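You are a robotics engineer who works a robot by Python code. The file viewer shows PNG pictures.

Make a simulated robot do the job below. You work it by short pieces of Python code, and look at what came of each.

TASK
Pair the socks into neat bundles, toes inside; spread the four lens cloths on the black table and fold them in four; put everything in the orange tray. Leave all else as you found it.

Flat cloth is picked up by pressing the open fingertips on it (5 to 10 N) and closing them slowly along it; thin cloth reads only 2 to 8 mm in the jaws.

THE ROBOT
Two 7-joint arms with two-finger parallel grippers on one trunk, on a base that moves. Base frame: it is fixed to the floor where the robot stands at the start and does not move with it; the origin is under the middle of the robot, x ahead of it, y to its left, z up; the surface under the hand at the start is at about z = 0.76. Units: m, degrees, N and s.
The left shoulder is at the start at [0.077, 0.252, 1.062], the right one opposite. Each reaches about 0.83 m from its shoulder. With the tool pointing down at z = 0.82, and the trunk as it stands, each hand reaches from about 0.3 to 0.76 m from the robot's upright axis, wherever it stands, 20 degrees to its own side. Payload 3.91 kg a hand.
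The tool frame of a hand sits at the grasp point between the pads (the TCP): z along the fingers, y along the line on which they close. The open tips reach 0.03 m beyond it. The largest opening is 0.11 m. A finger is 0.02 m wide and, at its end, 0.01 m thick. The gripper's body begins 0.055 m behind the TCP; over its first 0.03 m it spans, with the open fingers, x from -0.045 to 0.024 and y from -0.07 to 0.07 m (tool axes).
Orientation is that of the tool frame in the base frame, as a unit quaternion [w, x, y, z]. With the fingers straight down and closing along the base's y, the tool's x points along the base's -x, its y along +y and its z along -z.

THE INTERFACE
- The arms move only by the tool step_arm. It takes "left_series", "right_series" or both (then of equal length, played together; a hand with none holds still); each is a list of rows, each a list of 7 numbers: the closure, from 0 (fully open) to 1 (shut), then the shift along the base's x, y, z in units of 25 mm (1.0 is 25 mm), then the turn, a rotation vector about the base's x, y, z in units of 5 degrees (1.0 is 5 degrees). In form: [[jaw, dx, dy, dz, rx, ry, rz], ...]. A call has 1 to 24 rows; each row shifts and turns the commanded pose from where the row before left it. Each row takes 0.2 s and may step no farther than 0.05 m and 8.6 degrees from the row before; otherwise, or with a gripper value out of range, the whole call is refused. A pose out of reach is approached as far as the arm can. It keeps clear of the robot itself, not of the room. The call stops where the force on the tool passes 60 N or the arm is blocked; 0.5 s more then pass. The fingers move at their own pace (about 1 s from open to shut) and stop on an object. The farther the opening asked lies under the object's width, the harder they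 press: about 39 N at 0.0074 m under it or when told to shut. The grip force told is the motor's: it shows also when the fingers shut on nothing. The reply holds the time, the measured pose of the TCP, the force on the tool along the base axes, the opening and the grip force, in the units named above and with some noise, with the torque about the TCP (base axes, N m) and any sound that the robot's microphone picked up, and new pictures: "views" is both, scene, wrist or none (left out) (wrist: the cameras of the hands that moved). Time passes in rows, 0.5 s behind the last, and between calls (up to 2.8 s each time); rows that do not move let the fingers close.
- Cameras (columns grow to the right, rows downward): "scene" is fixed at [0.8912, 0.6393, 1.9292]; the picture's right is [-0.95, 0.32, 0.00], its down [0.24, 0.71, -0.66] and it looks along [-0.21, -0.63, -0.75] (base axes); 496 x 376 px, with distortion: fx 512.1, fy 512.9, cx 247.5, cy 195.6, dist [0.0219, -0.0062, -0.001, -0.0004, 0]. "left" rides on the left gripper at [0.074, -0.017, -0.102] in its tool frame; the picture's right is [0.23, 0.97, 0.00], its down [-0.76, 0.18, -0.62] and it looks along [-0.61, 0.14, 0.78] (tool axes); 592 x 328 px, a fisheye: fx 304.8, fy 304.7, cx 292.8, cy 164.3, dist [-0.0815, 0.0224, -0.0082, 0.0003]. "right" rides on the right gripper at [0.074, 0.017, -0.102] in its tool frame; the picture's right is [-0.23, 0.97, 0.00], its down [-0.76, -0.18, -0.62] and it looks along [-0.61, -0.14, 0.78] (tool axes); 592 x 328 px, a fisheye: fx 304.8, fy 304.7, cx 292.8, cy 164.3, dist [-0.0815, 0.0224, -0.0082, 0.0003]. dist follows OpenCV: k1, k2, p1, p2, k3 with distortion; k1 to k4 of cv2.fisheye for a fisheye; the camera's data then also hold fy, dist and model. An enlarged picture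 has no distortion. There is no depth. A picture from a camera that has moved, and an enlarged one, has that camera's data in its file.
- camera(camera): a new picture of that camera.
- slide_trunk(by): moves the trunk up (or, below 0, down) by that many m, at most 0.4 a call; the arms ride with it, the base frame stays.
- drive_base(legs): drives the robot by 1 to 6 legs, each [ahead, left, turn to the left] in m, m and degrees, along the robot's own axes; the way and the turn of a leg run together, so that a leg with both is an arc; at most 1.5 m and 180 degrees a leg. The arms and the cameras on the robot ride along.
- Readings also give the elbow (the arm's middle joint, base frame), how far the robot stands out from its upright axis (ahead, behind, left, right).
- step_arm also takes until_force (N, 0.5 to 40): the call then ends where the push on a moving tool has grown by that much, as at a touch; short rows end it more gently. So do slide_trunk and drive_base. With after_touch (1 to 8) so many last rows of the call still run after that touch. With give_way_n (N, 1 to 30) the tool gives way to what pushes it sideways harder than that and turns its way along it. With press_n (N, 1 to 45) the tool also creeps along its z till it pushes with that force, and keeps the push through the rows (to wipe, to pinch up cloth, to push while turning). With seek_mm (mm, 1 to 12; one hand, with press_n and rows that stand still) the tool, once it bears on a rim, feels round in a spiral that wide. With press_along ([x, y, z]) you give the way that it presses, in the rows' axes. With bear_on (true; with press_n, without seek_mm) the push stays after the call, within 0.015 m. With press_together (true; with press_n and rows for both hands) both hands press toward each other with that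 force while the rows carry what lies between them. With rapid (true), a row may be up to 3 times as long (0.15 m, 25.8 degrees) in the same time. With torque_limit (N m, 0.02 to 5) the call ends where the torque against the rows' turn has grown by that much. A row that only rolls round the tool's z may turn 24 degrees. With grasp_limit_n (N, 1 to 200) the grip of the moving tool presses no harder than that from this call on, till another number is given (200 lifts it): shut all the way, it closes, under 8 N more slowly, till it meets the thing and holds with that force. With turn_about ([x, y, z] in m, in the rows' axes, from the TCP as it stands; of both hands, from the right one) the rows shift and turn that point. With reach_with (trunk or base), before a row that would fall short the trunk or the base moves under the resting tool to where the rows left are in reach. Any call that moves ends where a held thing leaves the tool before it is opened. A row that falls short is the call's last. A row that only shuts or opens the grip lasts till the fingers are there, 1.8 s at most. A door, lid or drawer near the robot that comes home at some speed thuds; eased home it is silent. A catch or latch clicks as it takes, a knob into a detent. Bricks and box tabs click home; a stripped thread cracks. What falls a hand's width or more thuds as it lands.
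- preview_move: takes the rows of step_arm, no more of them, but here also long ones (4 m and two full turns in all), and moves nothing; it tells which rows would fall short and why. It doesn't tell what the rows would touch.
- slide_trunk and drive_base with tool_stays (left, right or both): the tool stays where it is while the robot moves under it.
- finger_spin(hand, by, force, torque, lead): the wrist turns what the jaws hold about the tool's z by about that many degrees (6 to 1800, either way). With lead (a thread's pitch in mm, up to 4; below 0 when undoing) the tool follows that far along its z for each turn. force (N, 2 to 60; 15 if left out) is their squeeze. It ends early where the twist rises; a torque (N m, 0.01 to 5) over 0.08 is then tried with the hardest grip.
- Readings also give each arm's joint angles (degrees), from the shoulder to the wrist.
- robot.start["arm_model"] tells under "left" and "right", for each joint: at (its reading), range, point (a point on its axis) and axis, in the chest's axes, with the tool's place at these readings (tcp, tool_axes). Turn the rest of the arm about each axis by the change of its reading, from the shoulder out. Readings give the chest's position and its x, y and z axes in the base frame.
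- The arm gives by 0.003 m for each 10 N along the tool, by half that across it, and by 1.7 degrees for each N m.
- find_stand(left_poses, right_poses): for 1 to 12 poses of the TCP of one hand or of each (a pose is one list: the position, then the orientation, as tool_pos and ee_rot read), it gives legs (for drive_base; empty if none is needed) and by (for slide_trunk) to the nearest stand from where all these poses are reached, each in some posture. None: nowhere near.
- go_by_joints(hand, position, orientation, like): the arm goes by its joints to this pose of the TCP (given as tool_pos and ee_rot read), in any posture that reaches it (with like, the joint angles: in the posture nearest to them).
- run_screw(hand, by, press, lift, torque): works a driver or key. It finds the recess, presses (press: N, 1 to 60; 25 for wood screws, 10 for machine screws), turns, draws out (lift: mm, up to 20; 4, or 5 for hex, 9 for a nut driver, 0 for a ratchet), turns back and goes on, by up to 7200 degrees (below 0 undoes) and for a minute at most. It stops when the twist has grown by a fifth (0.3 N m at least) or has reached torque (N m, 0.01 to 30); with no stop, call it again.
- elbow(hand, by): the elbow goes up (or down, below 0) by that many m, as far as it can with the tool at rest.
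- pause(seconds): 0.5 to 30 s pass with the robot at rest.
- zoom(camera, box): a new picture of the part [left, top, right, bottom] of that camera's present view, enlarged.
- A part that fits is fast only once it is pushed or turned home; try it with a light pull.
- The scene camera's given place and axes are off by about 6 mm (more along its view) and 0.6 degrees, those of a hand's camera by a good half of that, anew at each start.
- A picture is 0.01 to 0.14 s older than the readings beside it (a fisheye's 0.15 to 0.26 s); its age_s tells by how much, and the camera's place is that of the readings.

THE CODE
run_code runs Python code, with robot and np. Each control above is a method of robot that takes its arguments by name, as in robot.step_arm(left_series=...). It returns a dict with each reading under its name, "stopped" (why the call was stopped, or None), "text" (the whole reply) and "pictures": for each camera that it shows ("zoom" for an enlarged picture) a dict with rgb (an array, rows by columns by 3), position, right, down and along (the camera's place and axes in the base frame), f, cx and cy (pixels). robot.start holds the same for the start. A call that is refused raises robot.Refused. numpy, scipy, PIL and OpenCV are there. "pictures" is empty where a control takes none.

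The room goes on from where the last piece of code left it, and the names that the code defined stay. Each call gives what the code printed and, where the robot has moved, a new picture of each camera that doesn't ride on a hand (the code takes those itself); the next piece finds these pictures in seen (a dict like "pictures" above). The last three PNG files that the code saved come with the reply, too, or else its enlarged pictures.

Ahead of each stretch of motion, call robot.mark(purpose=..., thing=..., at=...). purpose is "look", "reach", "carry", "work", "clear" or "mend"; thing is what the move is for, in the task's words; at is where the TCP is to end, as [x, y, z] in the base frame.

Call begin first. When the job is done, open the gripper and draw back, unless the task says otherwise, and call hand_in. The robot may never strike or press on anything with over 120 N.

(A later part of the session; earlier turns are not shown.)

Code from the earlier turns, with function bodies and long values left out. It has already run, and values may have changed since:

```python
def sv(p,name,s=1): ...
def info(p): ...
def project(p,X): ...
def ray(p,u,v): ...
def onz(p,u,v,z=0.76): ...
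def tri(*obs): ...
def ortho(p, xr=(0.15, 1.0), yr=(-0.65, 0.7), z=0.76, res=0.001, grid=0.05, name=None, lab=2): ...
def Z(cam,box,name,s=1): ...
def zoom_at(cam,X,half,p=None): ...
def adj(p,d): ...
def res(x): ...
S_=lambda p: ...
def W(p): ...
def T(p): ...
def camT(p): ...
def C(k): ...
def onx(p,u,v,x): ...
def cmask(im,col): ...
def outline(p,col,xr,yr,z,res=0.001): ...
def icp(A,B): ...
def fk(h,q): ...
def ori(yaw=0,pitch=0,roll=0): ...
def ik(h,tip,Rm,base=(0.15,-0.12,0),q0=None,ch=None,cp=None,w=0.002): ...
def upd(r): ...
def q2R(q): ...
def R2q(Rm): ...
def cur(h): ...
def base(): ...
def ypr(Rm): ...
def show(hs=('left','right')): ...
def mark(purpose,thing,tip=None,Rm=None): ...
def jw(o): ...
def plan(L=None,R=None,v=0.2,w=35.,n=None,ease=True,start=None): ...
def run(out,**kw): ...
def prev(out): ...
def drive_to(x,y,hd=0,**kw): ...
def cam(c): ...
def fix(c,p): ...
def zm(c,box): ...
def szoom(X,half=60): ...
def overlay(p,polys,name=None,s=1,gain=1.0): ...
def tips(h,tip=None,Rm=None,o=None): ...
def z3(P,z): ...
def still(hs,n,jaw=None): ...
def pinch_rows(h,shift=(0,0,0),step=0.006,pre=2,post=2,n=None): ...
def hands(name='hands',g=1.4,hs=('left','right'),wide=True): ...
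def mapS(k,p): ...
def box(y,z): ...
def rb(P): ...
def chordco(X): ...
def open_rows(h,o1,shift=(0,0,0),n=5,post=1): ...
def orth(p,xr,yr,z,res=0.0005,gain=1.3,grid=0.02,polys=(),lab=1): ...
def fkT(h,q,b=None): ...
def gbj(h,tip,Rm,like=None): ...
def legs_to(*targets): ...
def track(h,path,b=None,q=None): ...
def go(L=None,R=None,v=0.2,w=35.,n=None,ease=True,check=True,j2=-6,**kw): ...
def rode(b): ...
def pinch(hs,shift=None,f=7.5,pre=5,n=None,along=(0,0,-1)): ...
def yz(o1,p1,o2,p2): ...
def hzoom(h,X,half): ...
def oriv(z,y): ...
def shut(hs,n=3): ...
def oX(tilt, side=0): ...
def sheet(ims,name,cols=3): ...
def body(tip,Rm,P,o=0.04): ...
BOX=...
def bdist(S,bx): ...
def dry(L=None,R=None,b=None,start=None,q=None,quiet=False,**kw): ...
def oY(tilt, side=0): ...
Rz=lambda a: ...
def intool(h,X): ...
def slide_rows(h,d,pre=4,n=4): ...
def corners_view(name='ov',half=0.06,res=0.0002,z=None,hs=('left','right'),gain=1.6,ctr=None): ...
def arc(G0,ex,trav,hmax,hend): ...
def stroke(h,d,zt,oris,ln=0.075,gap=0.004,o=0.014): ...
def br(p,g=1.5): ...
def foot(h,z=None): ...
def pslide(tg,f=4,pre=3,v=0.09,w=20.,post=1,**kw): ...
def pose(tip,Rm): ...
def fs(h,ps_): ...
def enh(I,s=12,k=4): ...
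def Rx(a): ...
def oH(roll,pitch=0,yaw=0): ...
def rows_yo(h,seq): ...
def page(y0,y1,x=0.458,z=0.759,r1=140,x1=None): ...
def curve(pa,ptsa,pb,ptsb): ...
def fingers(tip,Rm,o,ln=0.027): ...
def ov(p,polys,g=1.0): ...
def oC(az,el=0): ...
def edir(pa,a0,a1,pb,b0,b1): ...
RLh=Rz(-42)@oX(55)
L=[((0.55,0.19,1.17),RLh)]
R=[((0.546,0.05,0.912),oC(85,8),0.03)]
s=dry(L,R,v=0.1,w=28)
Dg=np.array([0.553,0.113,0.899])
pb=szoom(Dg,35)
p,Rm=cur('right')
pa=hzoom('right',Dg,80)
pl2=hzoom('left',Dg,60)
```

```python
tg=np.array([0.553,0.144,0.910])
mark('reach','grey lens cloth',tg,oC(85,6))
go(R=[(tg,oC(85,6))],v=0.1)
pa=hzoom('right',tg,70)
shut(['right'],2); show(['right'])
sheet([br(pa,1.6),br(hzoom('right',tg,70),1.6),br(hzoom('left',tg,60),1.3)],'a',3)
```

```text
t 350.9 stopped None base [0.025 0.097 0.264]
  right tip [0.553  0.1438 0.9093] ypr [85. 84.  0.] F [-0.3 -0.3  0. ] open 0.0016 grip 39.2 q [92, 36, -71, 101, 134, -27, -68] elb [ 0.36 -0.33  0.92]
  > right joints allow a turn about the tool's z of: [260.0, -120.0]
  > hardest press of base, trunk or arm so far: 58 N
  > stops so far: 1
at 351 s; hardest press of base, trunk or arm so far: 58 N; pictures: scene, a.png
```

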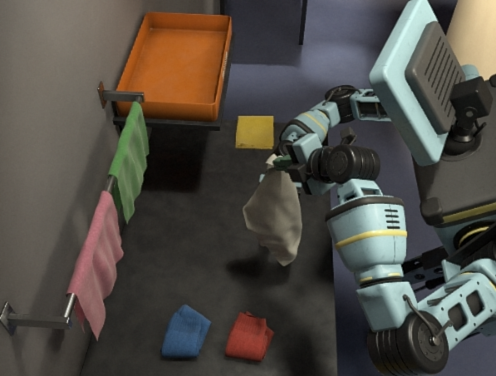

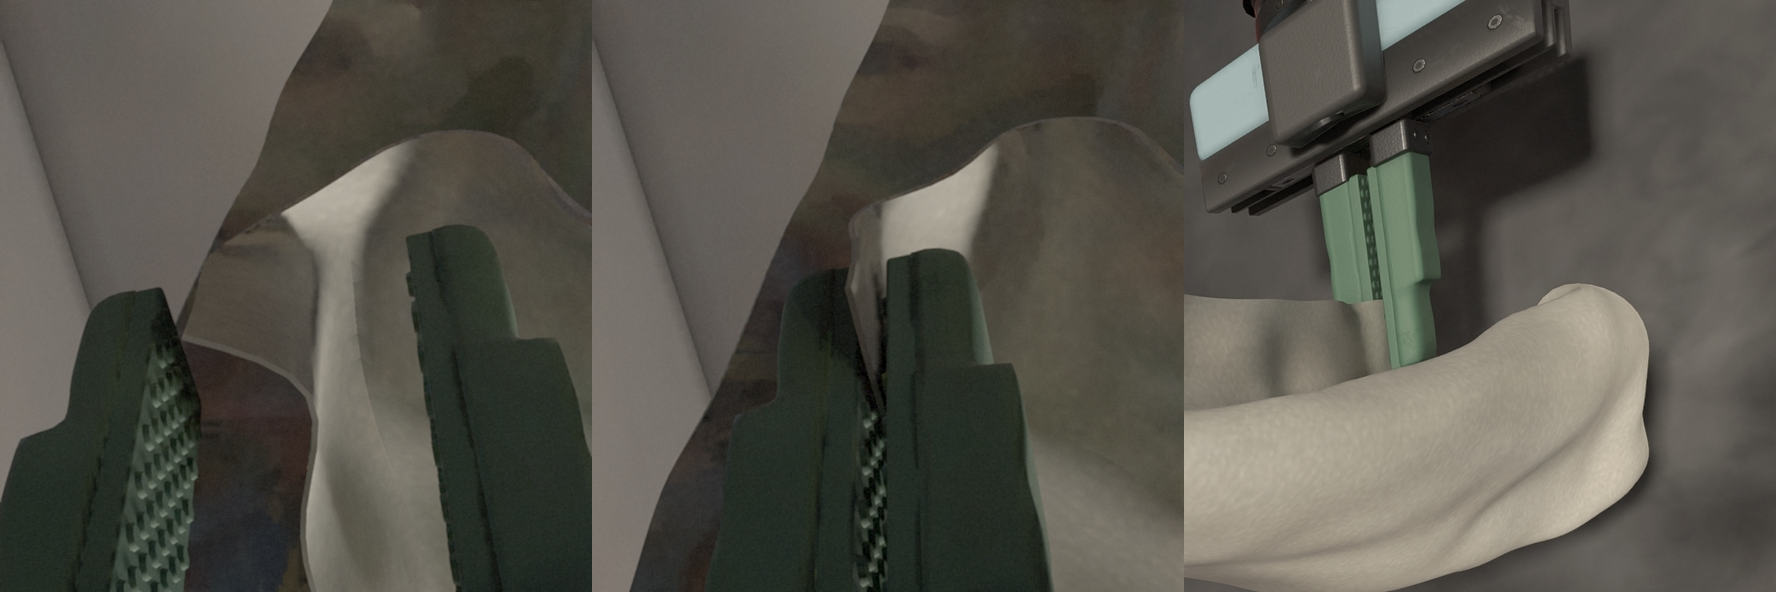

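```python
def pair(c,ang,half):
    u=np.array([0,np.cos(np.radians(ang)),np.sin(np.radians(ang))]); c=np.array(c,float); return c+half*u,c-half*u
w1=pair((0.53,0.15,1.04),55,0.127); w2=pair((0.48,0.12,1.03),22,0.133); w3=pair((0.435,0.10,1.0),-6,0.139)
L=[(w1[0],Rz(-25)@oX(45)),(w2[0],Rz(-8)@oX(30,-5)),(w3[0],oX(18,-10))]
R=[(w1[1],oC(85,30)),(w2[1],oX(8,36)),(w3[1],oX(12,18))]
s=dry(L,R,v=0.16,w=35); print(s['q'])
yl,yr=0.238,-0.039
L2=[((0.452,yl,0.94),oX(15,-8)),((0.505,yl,0.895),oX(12,-6)),((0.565,yl,0.835),oX(8,-3)),((0.615,yl,0.787),oX(2)),((0.632,yl,0.769),oX(0))]
R2=[((0.455,yr,0.968),oX(12,16)),((0.513,yr,0.918),oX(12,14)),((0.582,yr,0.85),oX(10,12)),((0.64,yr,0.792),oX(8,8)),((0.659,yr,0.768),oX(5,6))]
s=dry(L2,R2,v=0.14,w=35,**s); print(s['q'])
print(prev(plan(L,R,v=0.16,w=35)[0]))
```

```text
left n 13 err 0.0001 min [144, 46, -85, 115, -91, 66, -56] max [152, 49, -73, 134, -81, 88, -4] elb [0.32 0.58 1.15] {}
right n 13 err 0.0002 min [91, 36, -96, 100, 111, -73, -69] max [155, 54, -71, 129, 134, -27, -14] elb [ 0.3  -0.4   1.19] {}
   hand-hand 0.185
{'left': array([143.5897,  48.5367, -85.1262, 134.1653, -82.4877,  83.6821,  -4.3221]), 'right': array([155.4187,  52.0544, -95.3232, 128.7512, 111.5486, -73.4096, -14.105 ])}
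left n 15 err 0.0001 min [120, 23, -100, 74, -93, 78, -39] max [144, 49, -85, 134, -82, 84, -4] elb [0.42 0.45 1.05] {}
right n 15 err 0.0002 min [125, 24, -110, 73, 95, -73, -42] max [155, 52, -95, 129, 112, -63, -14] elb [ 0.42 -0.26  1.07] {'shelf': 0.024}
   hand-hand 0.14
{'left': array([ 120.2965,   22.9274, -100.078 ,   73.9889,  -88.7245,   79.0967,  -39.1639]), 'right': array([ 125.3892,   23.7142, -109.639 ,   73.0972,   98.7448,  -65.5605,  -42.4711])}
every row is in reach
at 351 s; hardest press of base, trunk or arm so far: 58 N; pictures: scene
```

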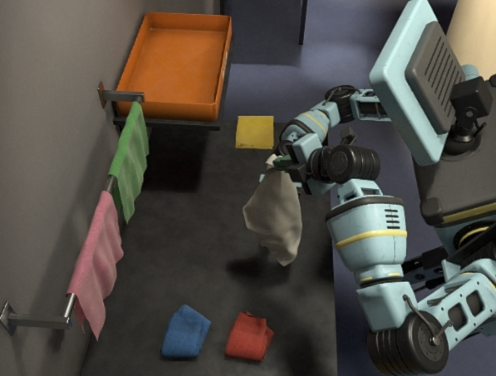

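```python
mark('work','grey lens cloth',w3[0],oX(18,-10))
go(L,R,v=0.16,w=35); show()
ps=szoom((0.44,0.10,0.90),75)
sheet([br(ps,1.3),br(cam('left'),1.3),br(cam('right'),1.4)],'a',3)
```

```text
t 354.3 stopped None base [0.025 0.097 0.264]
  left tip [0.4347 0.2383 0.9858] ypr [ 86.8  -9.6 -18.1] F [1.  0.3 1.7] open 0.0022 grip 21.1 q [145, 48, -85, 134, -81, 84, -4] elb [0.33 0.58 1.15]
  right tip [ 0.435  -0.0383  1.0149] ypr [ 93.9  17.6 -12.7] F [ 0.3  0.1 -0.1] open 0.0016 grip 39.0 q [152, 53, -90, 129, 111, -76, -13] elb [ 0.3  -0.4   1.17]
  > left joints allow a turn about the tool's z of: [170.0, -180.0]
  > right joints allow a turn about the tool's z of: [190.0, -160.0]
  > hardest press of base, trunk or arm so far: 58 N
  > stops so far: 1
at 356 s; hardest press of base, trunk or arm so far: 58 N; pictures: scene, a.png
```

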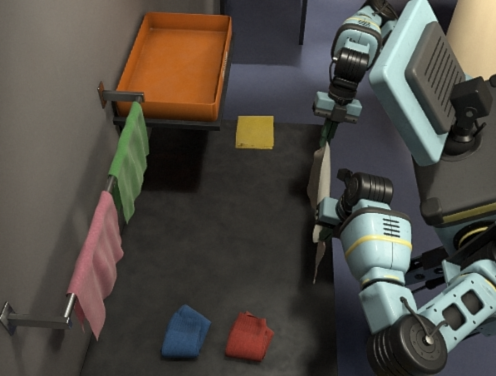

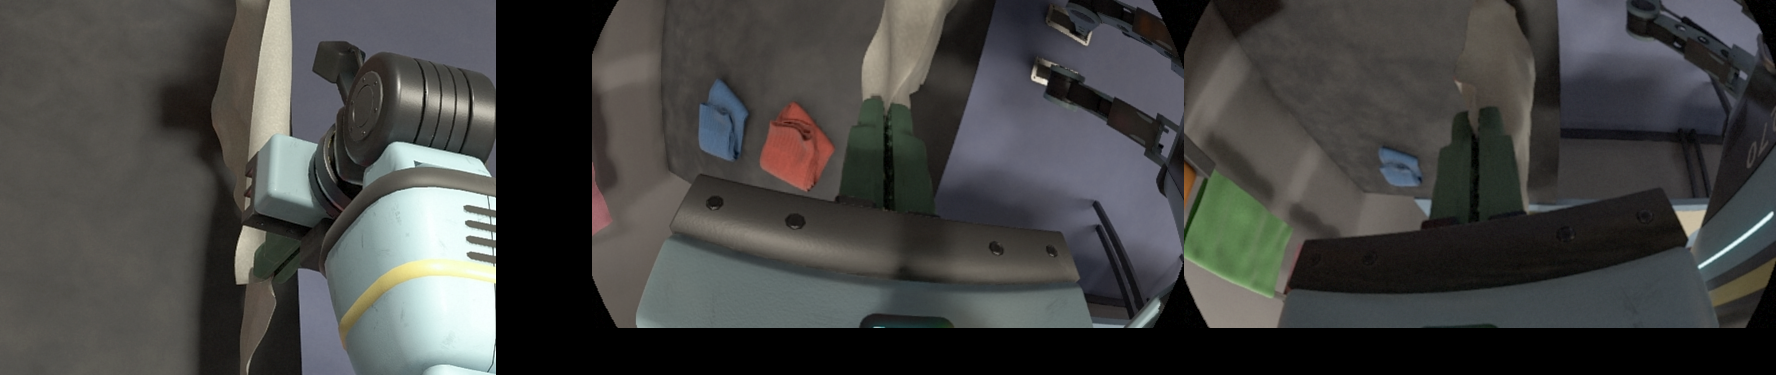

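```python
yl,yr=0.239,-0.040
L2=[((0.436,yl,0.958),oX(16,-9)),((0.482,yl,0.927),oX(14,-7)),((0.538,yl,0.877),oX(12,-5)),((0.582,yl,0.828),oX(8,-3)),((0.622,yl,0.784),oX(2)),((0.636,yl,0.769),oX(0))]
R2=[((0.436,yr,0.986),oX(12,17)),((0.486,yr,0.953),oX(12,15)),((0.547,yr,0.898),oX(12,13)),((0.598,yr,0.843),oX(10,11)),((0.646,yr,0.79),oX(8,8)),((0.663,yr,0.768),oX(6,6))]
s=dry(L2,R2,v=0.14,w=35)
mark('work','grey lens cloth',L2[-1][0],oX(0))
go(L2,R2,v=0.14,w=35); show()
ps=szoom((0.56,0.10,0.77),80)
sheet([br(ps,1.3),br(cam('left'),1.3),br(cam('right'),1.4),br(hzoom('left',cur('left')[0],90),1.3),br(hzoom('right',cur('right')[0],90),1.4)],'a',3)
```

```text
left n 15 err 0.0002 min [120, 22, -100, 73, -94, 77, -40] max [144, 49, -86, 134, -82, 83, -4] elb [0.42 0.45 1.05] {}
right n 15 err 0.0001 min [123, 24, -106, 73, 93, -76, -42] max [151, 52, -91, 131, 110, -66, -12] elb [ 0.42 -0.26  1.06] {'shelf': 0.024}
   hand-hand 0.142
t 360.0 stopped None base [0.025 0.097 0.264]
  left tip [0.6371 0.2383 0.7692] ypr [89.9  0.2 -0.4] F [-0.1 -0.1  0.6] open 0.0022 grip 21.5 q [120, 22, -99, 74, -89, 80, -39] elb [0.42 0.45 1.04]
  right tip [ 0.6631 -0.0395  0.7677] ypr [91.   5.9 -6. ] F [-0.2  0.  -0.3] open 0.0016 grip 38.9 q [123, 25, -104, 74, 94, -68, -42] elb [ 0.42 -0.27  1.05]
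  > left joints allow a turn about the tool's z of: [130.0, -210.0]
  > right joints allow a turn about the tool's z of: [210.0, -130.0]
  > hardest press of base, trunk or arm so far: 58 N
  > stops so far: 1
at 360 s; hardest press of base, trunk or arm so far: 58 N; pictures: scene, a.png
```

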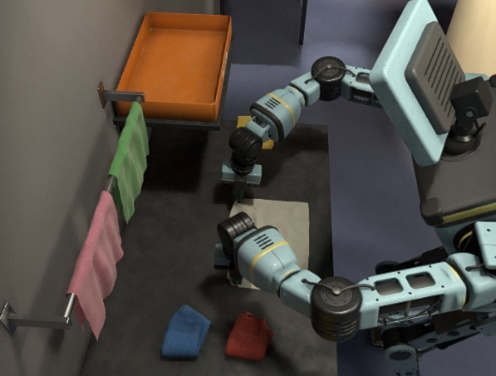

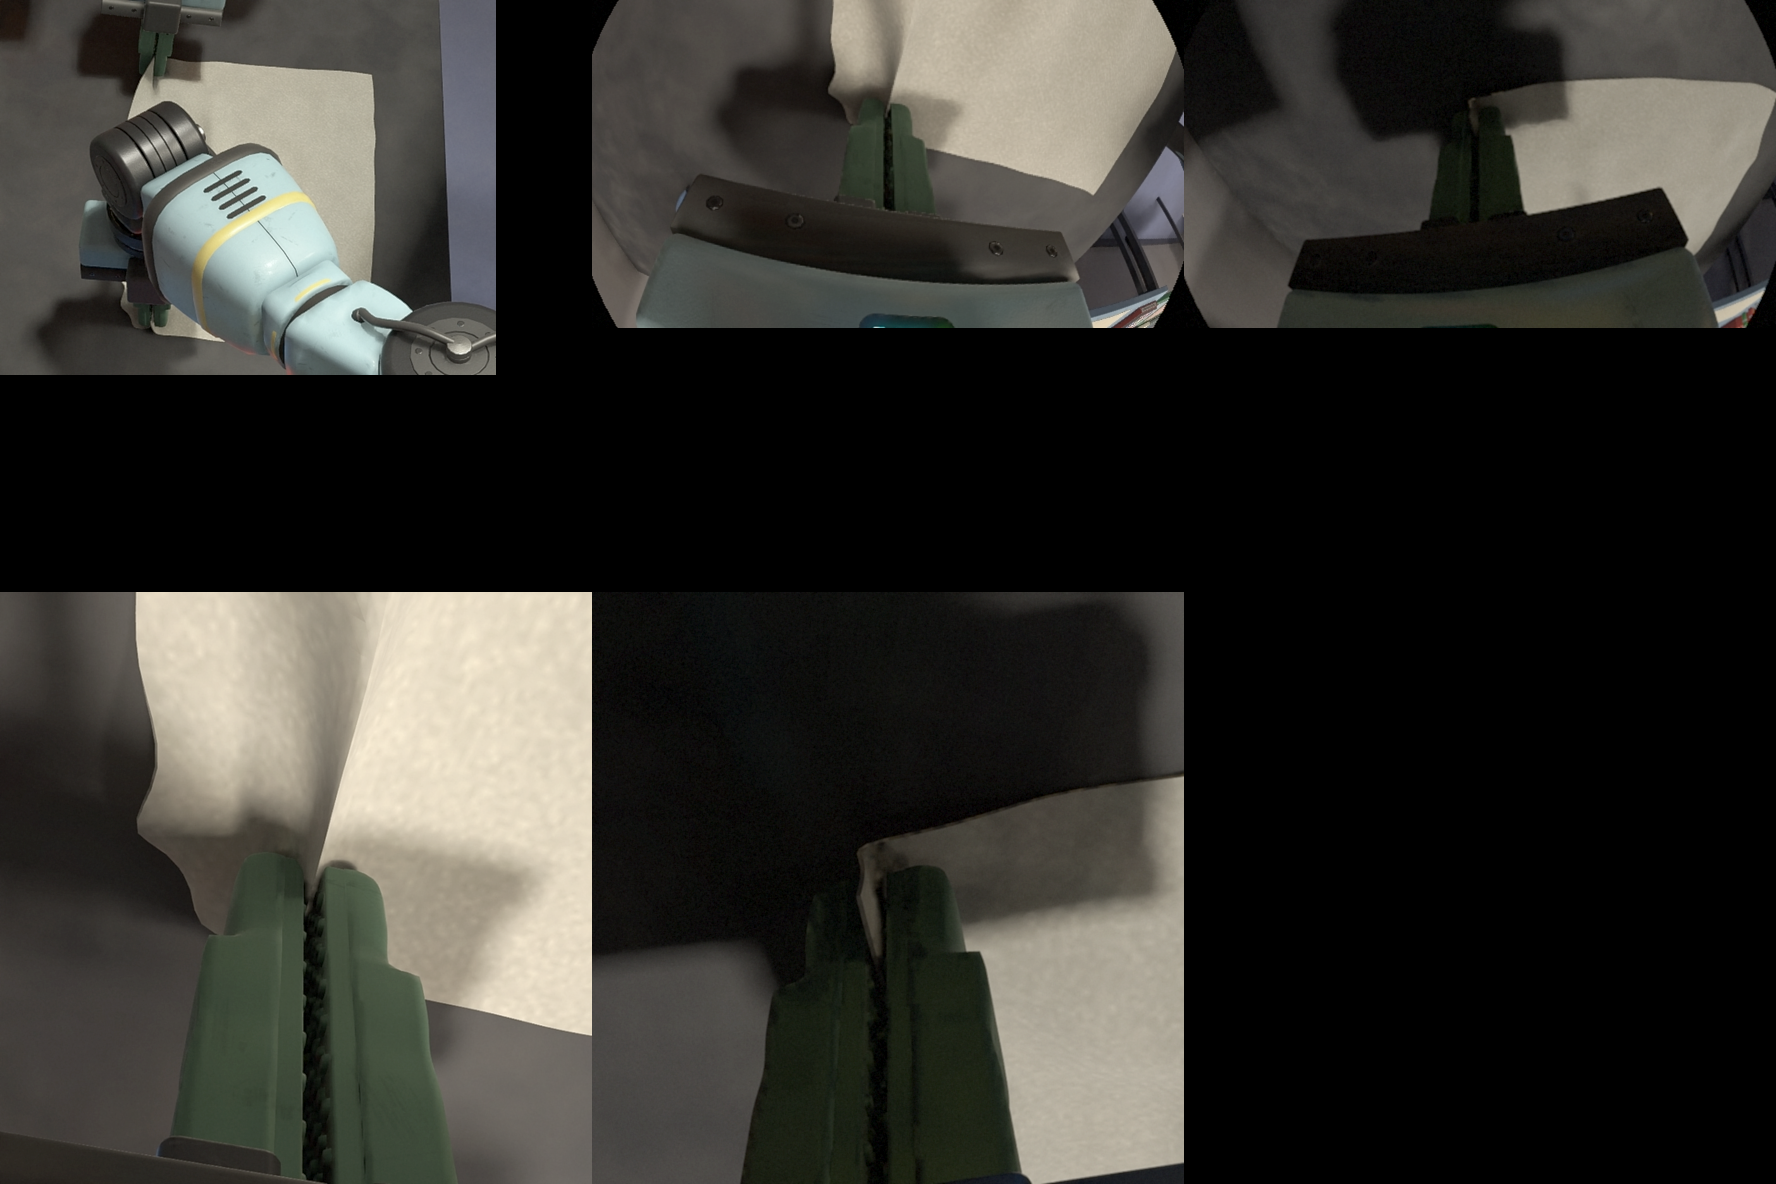

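```python
pL=cur('left')[0]; pR=cur('right')[0]
L=[((pL[0],pL[1],0.7652),None,0.0),((pL[0]+0.006,pL[1],0.7652),None,0.014),((pL[0]+0.016,pL[1],0.7652),None,0.034),((pL[0]+0.016,pL[1],0.785),None,0.036)]
R=[((pR[0],pR[1],0.768),None,0.014),((pR[0]+0.012,pR[1]-0.002,0.767),oX(3,4),0.014),((pR[0]+0.03,pR[1]-0.004,0.767),oX(3,4),0.014),((pR[0]+0.03,pR[1]-0.004,0.79),oX(5,4),0.014)]
dry(L,R,v=0.035)
mark('clear','grey lens cloth',(0.57,0.205,0.81),oX(0))
go(L,R,v=0.035,ease=False)
go([((0.62,0.222,0.812),oX(0),0.048),((0.572,0.205,0.81),oX(0),0.048)],[((0.64,-0.025,0.812),oX(0),0.03),((0.572,-0.005,0.805),oX(0),0.048)],v=0.15); show()
ps=szoom((0.56,0.10,0.77),80); pl=cam('left'); pr=cam('right')
sheet([orth(p_,(0.40,0.74),(-0.10,0.30),z_,res=0.000625,polys=foot('left')+foot('right'),gain=g_) for p_,z_,g_ in((ps,0.761,1.2),(pl,0.765,1.2),(pr,0.760,1.4))],'a',3)
```

```text
left n 11 err 0.0001 min [119, 20, -99, 67, -90, 79, -43] max [121, 22, -98, 73, -88, 81, -40] elb [0.42 0.44 1.05] {}
right n 11 err 0.0001 min [121, 18, -104, 57, 94, -73, -51] max [123, 25, -103, 73, 98, -68, -42] elb [ 0.43 -0.24  1.06] {'shelf': -0.016}
   hand-hand 0.139
t 364.2 stopped None base [0.025 0.097 0.264]
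  left tip [0.5724 0.2049 0.8101] ypr [90.   0.1  0.1] F [ 0.3 -0.3  0. ] open 0.0475 grip 0.1 q [125, 25, -99, 91, -87, 82, -25] elb [0.42 0.47 1.07]
  right tip [ 0.5717 -0.0044  0.8043] ypr [89.7 -0.2 -0. ] F [ 0.3 -0.1 -0.6] open 0.0481 grip 0.1 q [130, 25, -106, 91, 97, -77, -24] elb [ 0.42 -0.26  1.09]
  > left joints allow a turn about the tool's z of: [140.0, -200.0]
  > right joints allow a turn about the tool's z of: [200.0, -140.0]
  > hardest press of base, trunk or arm so far: 58 N
  > stops so far: 1
at 364 s; hardest press of base, trunk or arm so far: 58 N; pictures: scene, a.png
```

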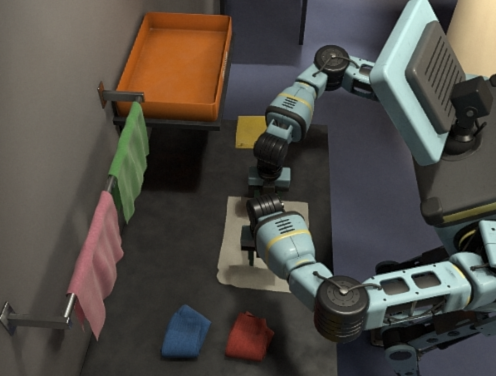

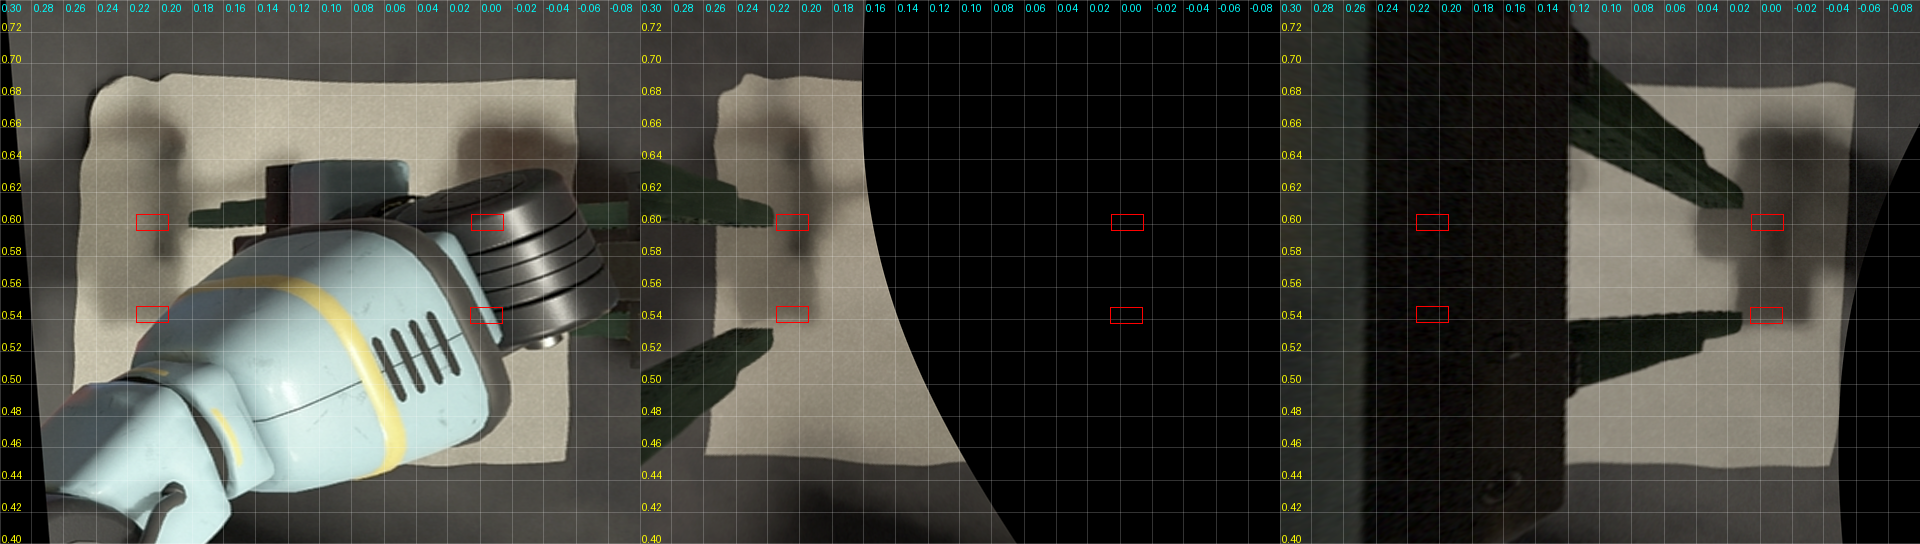

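```python
_go=go
def go(L=None,R=None,v=0.2,w=35.,n=None,ease=True,check=True,j2=-6,room=0.008,**kw):
    out,path=plan(L,R,v,w,n,ease)
    for h in path:
        Q,E,PP=track(h,path[h]); Bd=[body(t,r,P) for t,r,P in zip(path[h][0],path[h][1].as_matrix(),PP)]
        for k in('shelf','wall','rail'):
            c=min(bdist(S,BOX[k]) for S in Bd)
            if room is not None and c<room: raise RuntimeError('%s: %s clearance %.3f'%(h,k,c))
    return _go(L,R,v,w,n,ease,check,j2,**kw)
mark('work','grey lens cloth',(0.573,0.205,0.766),oX(0))
go([((0.573,0.205,0.768),Rz(-1)@oX(0))],[((0.568,-0.003,0.763),Rz(-1)@oX(0))],v=0.1)
pinch(['left','right'],f=8,pre=4); show()
pl=cam('left'); pr=cam('right'); ps=szoom((0.56,0.10,0.77),80)
sheet([br(ps,1.2),br(pl,1.3),br(pr,1.5)],'a',3)
```

```text
t 374.4 stopped None base [0.025 0.097 0.264]
  left tip [0.5734 0.2048 0.7659] ypr [89.2 -0.1 -0.2] F [1.5 0.5 7. ] open 0.0019 grip 17.6 q [121, 25, -100, 89, -91, 79, -26] elb [0.42 0.46 1.04]
  right tip [ 0.5687 -0.0028  0.7618] ypr [88.8  0.2  0. ] F [-0.5  0.1  8.4] open 0.0019 grip 18.3 q [125, 24, -107, 90, 93, -74, -23] elb [ 0.42 -0.26  1.07]
  > left joints allow a turn about the tool's z of: [140.0, -200.0]
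  > right joints allow a turn about the tool's z of: [190.0, -140.0]
  > hardest press of base, trunk or arm so far: 58 N
  > stops so far: 1
at 374 s; hardest press of base, trunk or arm so far: 58 N; pictures: scene, a.png
```

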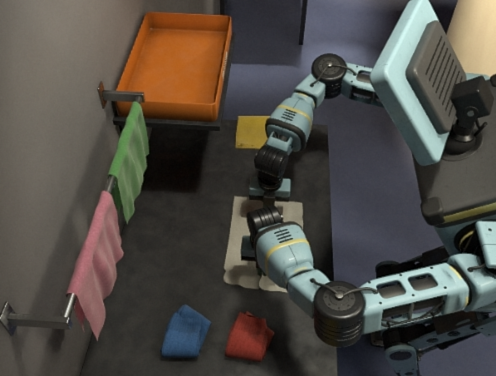

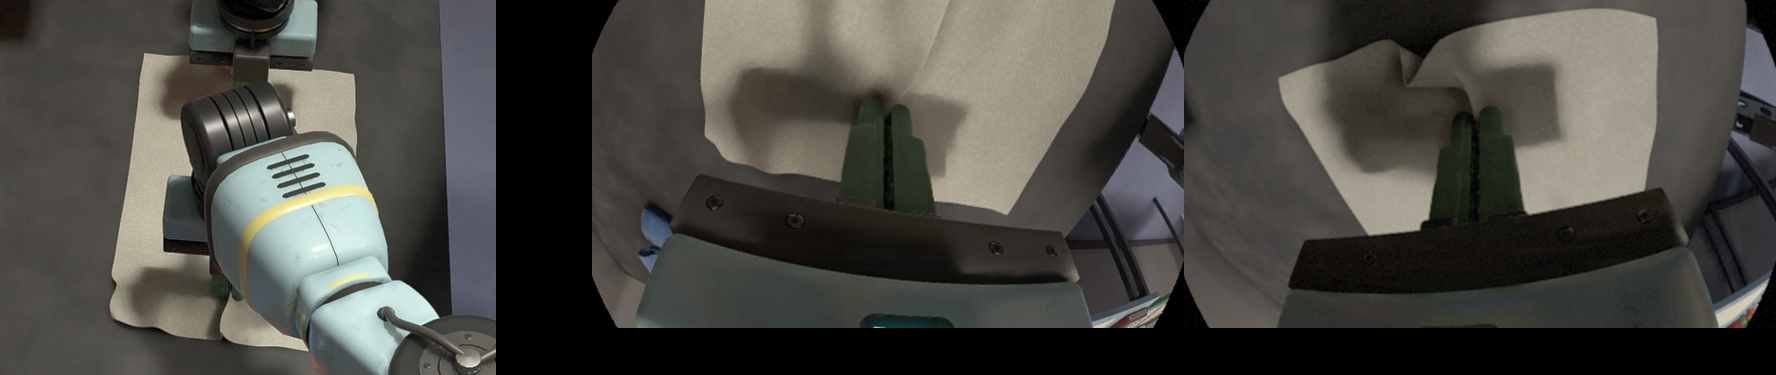

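```python
sheet([orth(p_,(0.42,0.72),(-0.10,0.30),z_,res=0.000625,polys=foot('left')+foot('right'),gain=g_) for p_,z_,g_ in((ps,0.761,1.2),(pl,0.765,1.2),(pr,0.760,1.4))],'a',3)
def shifted(s,b,b0=None):
    b0=b0 or base(); sh=np.array([b[0]-b0[0],b[1]-b0[1],0]); return dict(start={h:(s['start'][h][0]+sh,s['start'][h][1]) for h in('left','right')},q=s['q'])
for b in [(-0.14,-0.11,0),(-0.16,-0.09,0)]:
    print(b); sh=np.array([b[0]-base()[0],b[1]-base()[1],0])
    yr=-0.388; yl=yr+0.209
    L=[((0.572,0.2045,0.83),None),((0.56,0.17,0.895),oX(0)),(np.array([0.365,yl,0.90])-sh,oX(0))]
    R=[((0.568,-0.004,0.826),None),((0.558,-0.039,0.891),oX(0)),(np.array([0.365,yr,0.896])-sh,oX(0))]
    s=shifted(dry(L,R,v=0.15),b)
    s=dry([((0.385,yl,0.852),None),((0.43,yl,0.812),None),((0.503,yl,0.772),None)],[((0.385,yr,0.848),None),((0.43,yr,0.808),None),((0.503,yr,0.768),None)],b=b,**s)
    s=dry([((0.50,yl+0.03,0.83),None),((0.40,0.0,0.88),None),((0.33,0.15,0.90),oX(10))],[((0.50,yr-0.01,0.82),oX(5)),((0.39,-0.43,0.82),oX(45)),((0.36,-0.428,0.759),oX(90))],b=b,**s)
    s=dry(R=[((0.458,-0.428,0.759),oX(90))],b=b,**s)
    s=dry(R=page(-0.43,-0.16),b=b,**s); print(s['q']['right'].round())
```

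```text
(-0.14, -0.11, 0)
left n 12 err 0.0001 min [120, 0, -101, 77, -92, 78, -27] max [132, 26, -93, 91, -80, 90, -14] elb [0.43 0.32 1.12] {}
right n 12 err 0.0001 min [125, 24, -108, 90, 93, -88, -38] max [140, 54, -102, 107, 102, -73, -23] elb [ 0.32 -0.4   1.12] {}
   hand-hand 0.059
left n 7 err 0.0087 min [116, -23, -99, 14, -89, 82, -53] max [132, 0, -93, 77, -80, 90, -13] elb [ 0.23 -0.01  1.03] {}
right n 7 err 0.0 min [123, 33, -107, 65, 95, -88, -59] max [140, 53, -103, 106, 100, -76, -38] elb [ 0.23 -0.52  1.06] {}
   hand-hand 0.06
left n 16 err 0.0087 min [116, -23, -93, 13, -92, 82, -54] max [128, 59, -87, 123, -87, 93, -22] elb [0.13 0.41 1.08] {}
right n 16 err 0.0002 min [92, 33, -121, 65, -57, -81, -59] max [132, 76, -105, 137, 97, -58, 38] elb [ 0.08 -0.65  0.96] {}
   hand-hand 0.06
right n 5 err 0.0 min [92, 57, -121, 106, -57, -81, 38] max [97, 64, -116, 120, -49, -71, 41] elb [ 0.12 -0.63  0.96] {'table': 0.002}
   hand-hand 0.394
right n 22 err 0.0002 min [97, 7, -134, 101, -49, -100, -98] max [122, 57, -116, 124, -10, -71, 41] elb [ 0.26 -0.38  1.  ] {'table': -0.007}
   hand-hand 0.203
[ 115.    7. -134.  101.  -10. -100.  -98.]
(-0.16, -0.09, 0)
left n 13 err 0.0001 min [120, -5, -101, 67, -92, 78, -27] max [132, 26, -93, 91, -80, 90, -17] elb [0.43 0.29 1.11] {}
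right n 13 err 0.0001 min [125, 24, -108, 90, 93, -88, -43] max [139, 54, -102, 102, 102, -73, -23] elb [ 0.32 -0.4   1.12] {}
   hand-hand 0.059
left n 7 err 0.0315 min [117, -20, -120, 24, -93, 72, -48] max [132, -5, -91, 67, -64, 90, -18] elb [0.22 0.02 1.04] {}
right n 7 err 0.0001 min [122, 31, -106, 56, 96, -88, -65] max [139, 53, -104, 101, 100, -77, -43] elb [ 0.22 -0.49  1.05] {}
   hand-hand 0.06
left n 16 err 0.0315 min [122, -20, -129, 16, -87, 72, -55] max [143, 53, -102, 119, -50, 87, -24] elb [0.13 0.41 1.13] {}
right n 16 err 0.0002 min [92, 31, -118, 56, -57, -78, -65] max [132, 77, -105, 132, 98, -54, 41] elb [ 0.05 -0.63  0.97] {}
   hand-hand 0.06
right n 5 err 0.0 min [92, 57, -118, 102, -57, -76, 41] max [97, 66, -114, 117, -50, -66, 44] elb [ 0.09 -0.61  0.96] {'table': 0.002}
   hand-hand 0.394
right n 22 err 0.0002 min [97, 11, -133, 100, -50, -96, -98] max [122, 58, -114, 121, -13, -66, 44] elb [ 0.24 -0.38  1.  ] {'table': -0.007}
   hand-hand 0.203
[ 115.   11. -133.  100.  -13.  -96.  -98.]
at 374 s; hardest press of base, trunk or arm so far: 58 N; pictures: a.png
```

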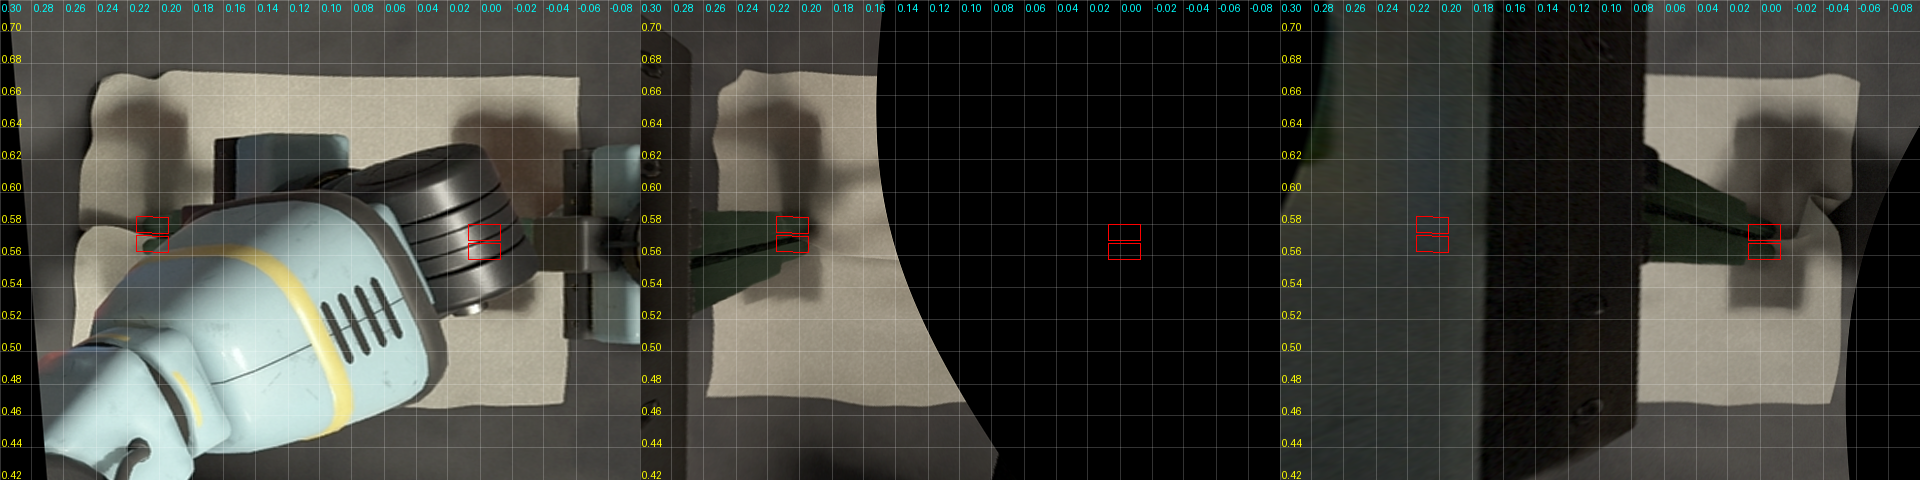

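```python
b=(-0.13,-0.09,0); sh=np.array([b[0]-base()[0],b[1]-base()[1],0])
yl,yr=0.205+sh[1],-0.004+sh[1]
L=[((0.571,0.2048,0.82),None),((0.555,0.205,0.868),oX(0)),(np.array([0.368,yl,0.888])-sh,oX(0))]
R=[((0.567,-0.0035,0.816),None),((0.554,-0.004,0.864),oX(0)),(np.array([0.368,yr,0.884])-sh,oX(0))]
s=shifted(dry(L,R,v=0.15),b)
s=dry([((0.385,yl,0.852),None),((0.43,yl,0.812),None),((0.497,yl,0.772),None)],[((0.385,yr,0.848),None),((0.43,yr,0.808),None),((0.497,yr,0.768),None)],b=b,**s)
mark('work','grey lens cloth',(0.368,yl,0.888),oX(0))
go(L,R,v=0.15); drive_to(*b); show()
ps=szoom((0.40,-0.08,0.82),70)
sheet([br(ps,1.2),br(cam('left'),1.3),br(cam('right'),1.5)],'a',3)
```

```text
left n 7 err 0.0002 min [120, 25, -101, 89, -92, 78, -27] max [132, 30, -94, 102, -82, 89, -18] elb [0.4  0.49 1.11] {}
right n 7 err 0.0002 min [125, 24, -108, 90, 93, -83, -23] max [137, 28, -101, 102, 102, -73, -18] elb [ 0.4  -0.29  1.13] {}
   hand-hand 0.059
left n 7 err 0.0002 min [120, 16, -99, 65, -88, 80, -41] max [132, 30, -94, 103, -82, 89, -18] elb [0.27 0.23 1.04] {}
right n 7 err 0.0002 min [122, 14, -105, 64, 96, -83, -41] max [137, 28, -101, 102, 102, -77, -18] elb [ 0.28 -0.4   1.06] {}
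   hand-hand 0.06
t 379.2 stopped None base [-0.127 -0.091  0.064]
  left tip [0.3706 0.0151 0.883 ] ypr [89.3 -0.1  0.2] F [ 0.2  0.2 -0.1] open 0.0019 grip 16.9 q [131, 30, -93, 103, -82, 89, -18] elb [0.25 0.3  1.1 ]
  right tip [ 0.3706 -0.1951  0.8797] ypr [89.7 -0.2 -0. ] F [ 0.3 -0.2 -0.3] open 0.0019 grip 17.3 q [137, 29, -101, 103, 101, -84, -17] elb [ 0.25 -0.48  1.13]
  > hardest press of base, trunk or arm so far: 58 N
  > stops so far: 1
at 380 s; hardest press of base, trunk or arm so far: 58 N; pictures: scene, a.png
```

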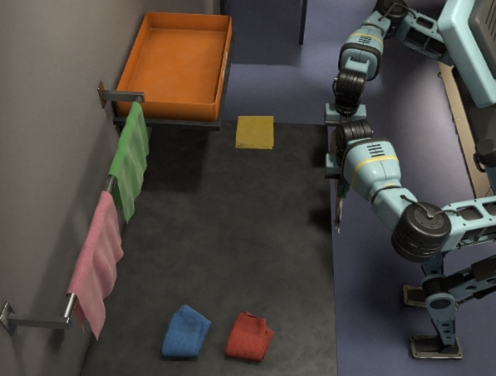

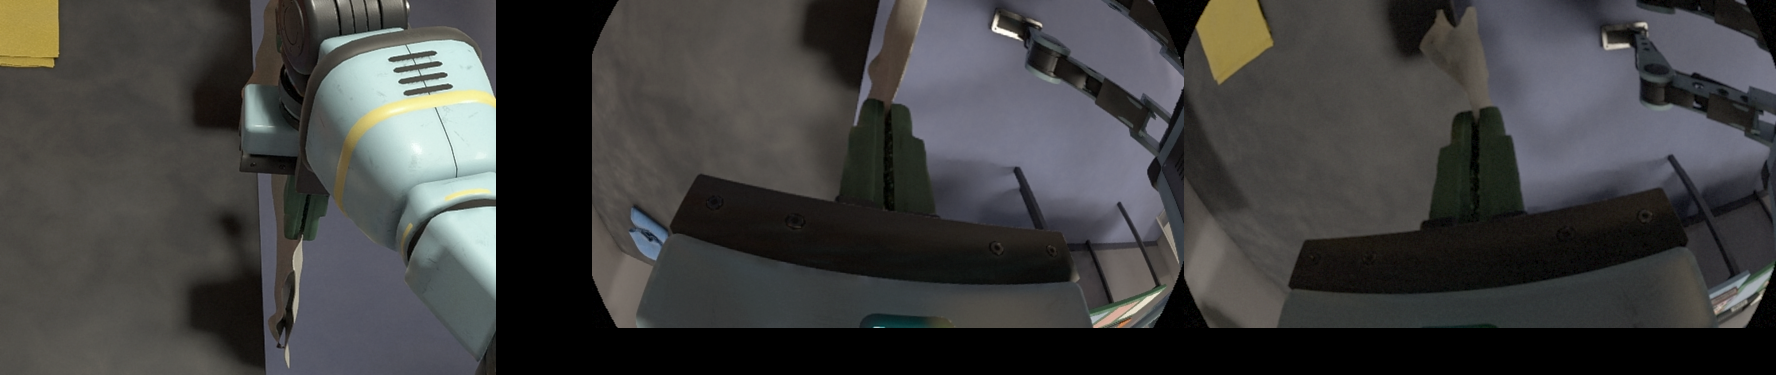

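```python
yl,yr=0.0151,-0.1951
L=[((0.36,yl,0.852),oX(0)),((0.385,yl,0.828),None),((0.44,yl,0.795),None),((0.497,yl,0.773),None)]
R=[((0.36,yr,0.848),oX(0)),((0.385,yr,0.824),None),((0.44,yr,0.791),None),((0.497,yr,0.769),None)]
dry(L,R,v=0.1)
mark('work','grey lens cloth',L[-1][0],oX(0))
go(L,R,v=0.1); show()
ps=szoom((0.45,-0.09,0.77),70); pl=cam('left'); pr=cam('right')
sheet([orth(p_,(0.36,0.56),(-0.29,0.11),z_,res=0.000625,polys=foot('left')+foot('right'),gain=g_) for p_,z_,g_ in((ps,0.761,1.2),(pl,0.765,1.2),(pr,0.760,1.4))]+[br(ps,1.2),br(pl,1.3),br(pr,1.5)],'a',3)
```

```text
left n 12 err 0.0001 min [119, 16, -98, 65, -89, 81, -41] max [131, 30, -94, 105, -82, 89, -15] elb [0.28 0.23 1.04] {}
right n 12 err 0.0001 min [123, 15, -105, 65, 95, -83, -41] max [136, 29, -101, 105, 101, -76, -16] elb [ 0.28 -0.4   1.06] {}
   hand-hand 0.061
t 383.6 stopped None base [-0.128 -0.091  0.064]
  left tip [0.4956 0.014  0.7736] ypr [90.   0.1 -0.1] F [ 0.2 -0.   0.2] open 0.0019 grip 17.1 q [120, 17, -98, 67, -89, 81, -40] elb [0.28 0.23 1.04]
  right tip [ 0.4971 -0.1955  0.7697] ypr [89.9  0.1  0.1] F [-0.2 -0.2 -0.2] open 0.0019 grip 17.8 q [122, 16, -103, 66, 96, -78, -40] elb [ 0.28 -0.41  1.05]
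  > left joints allow a turn about the tool's z of: [130.0, -210.0]
  > right joints allow a turn about the tool's z of: [210.0, -130.0]
  > hardest press of base, trunk or arm so far: 58 N
  > stops so far: 1
at 384 s; hardest press of base, trunk or arm so far: 58 N; pictures: scene, a.png
```

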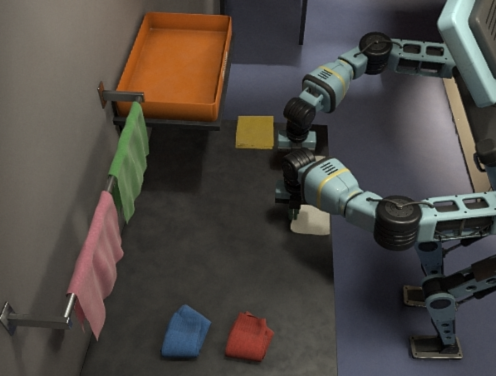

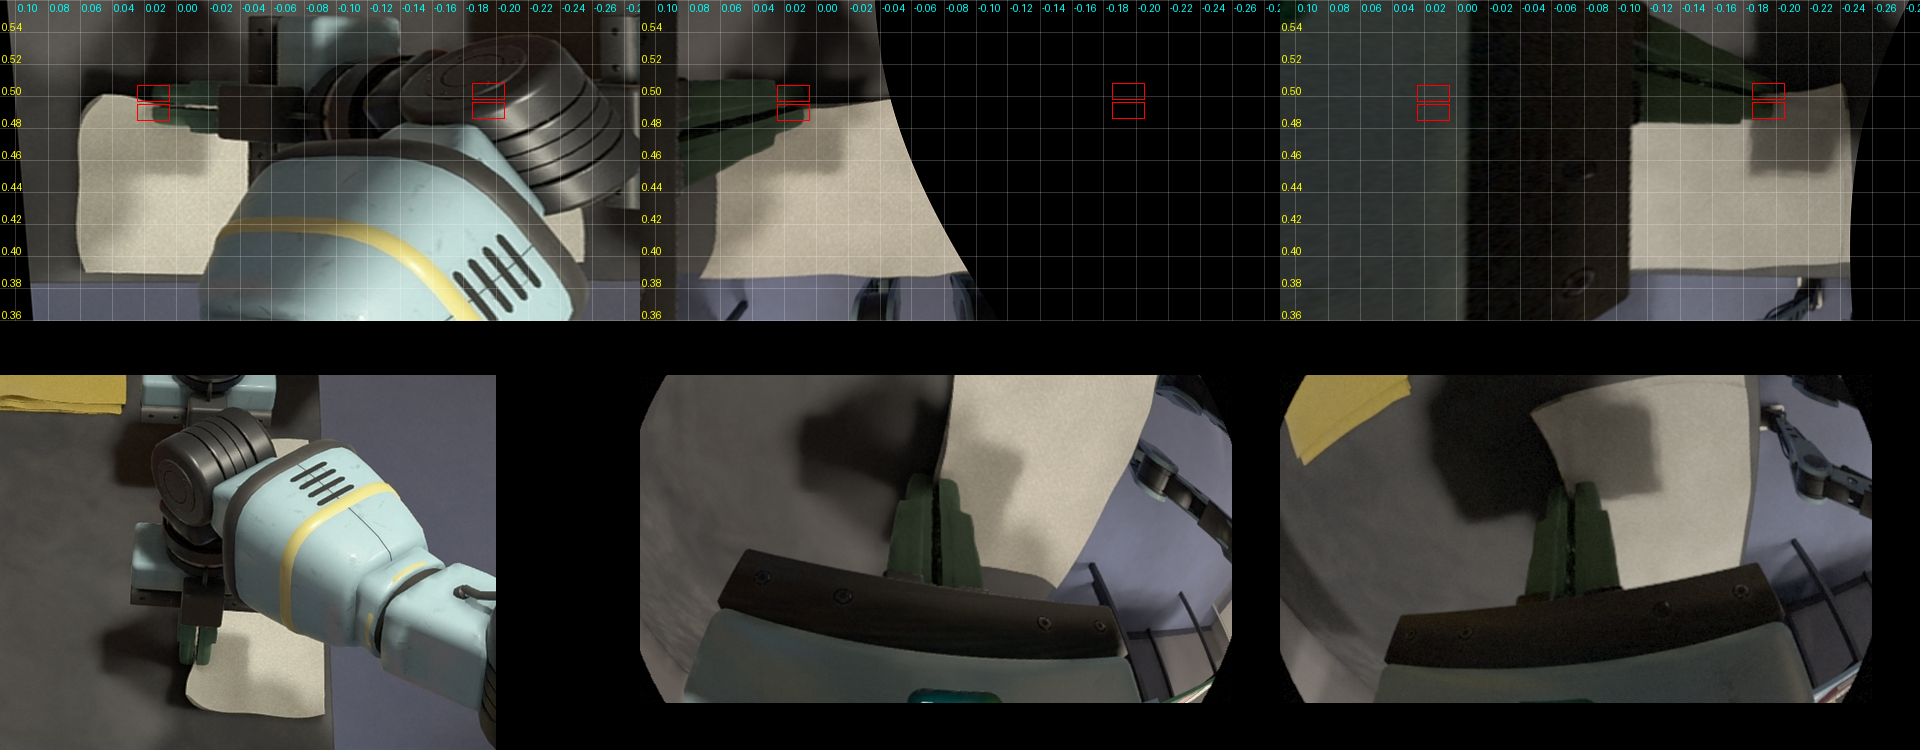

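```python
pL=cur('left')[0]; pR=cur('right')[0]
mark('carry','grey lens cloth',(0.497,-0.38,0.769),oX(0))
go([(pL+[0,0,-0.001],None,0.012),(pL+[0.008,0,-0.002],None,0.012),(pL+[0.021,0,-0.002],None,0.012),(pL+[0.022,0.003,0.02],None,0.012)],v=0.045,ease=False)
L=[((0.47,0.09,0.85),oX(5)),((0.36,0.19,0.90),oX(10))]; R=[((0.498,-0.29,0.7685),None),((0.498,-0.38,0.768),None)]
dry(L,R,v=0.14); go(L,R,v=0.14); show()
ps=szoom((0.45,-0.28,0.77),60); pr=cam('right')
sheet([orth(p_,(0.36,0.56),(-0.47,-0.09),z_,res=0.0004,polys=foot('right'),gain=g_) for p_,z_,g_ in((ps,0.761,1.2),(pr,0.759,1.6))]+[br(ps,1.2),br(zm('right',[200,0,500,160]),1.8)],'a',2)
```

```text
left n 12 err 0.0002 min [120, 13, -97, 58, -90, 83, -45] max [134, 60, -94, 119, -88, 87, -32] elb [0.14 0.44 1.1 ] {}
right n 12 err 0.0002 min [122, 16, -105, 65, 95, -78, -56] max [123, 37, -103, 72, 95, -77, -41] elb [ 0.23 -0.52  1.06] {}
   hand-hand 0.06
t 387.9 stopped None base [-0.128 -0.091  0.064]
  left tip [0.3605 0.1907 0.8995] ypr [90.1  0.1 -9.9] F [ 0.4 -0.   0.9] open 0.0119 grip 0.1 q [135, 60, -94, 119, -90, 88, -31] elb [0.14 0.44 1.1 ]
  right tip [ 0.4974 -0.3804  0.7675] ypr [90. -0.  0.] F [0.1 0.  0.3] open 0.0019 grip 18.2 q [124, 38, -105, 73, 95, -76, -56] elb [ 0.23 -0.52  1.06]
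  > left joints allow a turn about the tool's z of: [140.0, -200.0]
  > right joints allow a turn about the tool's z of: [230.0, -110.0]
  > hardest press of base, trunk or arm so far: 58 N
  > stops so far: 1
at 388 s; hardest press of base, trunk or arm so far: 58 N; pictures: scene, a.png
```

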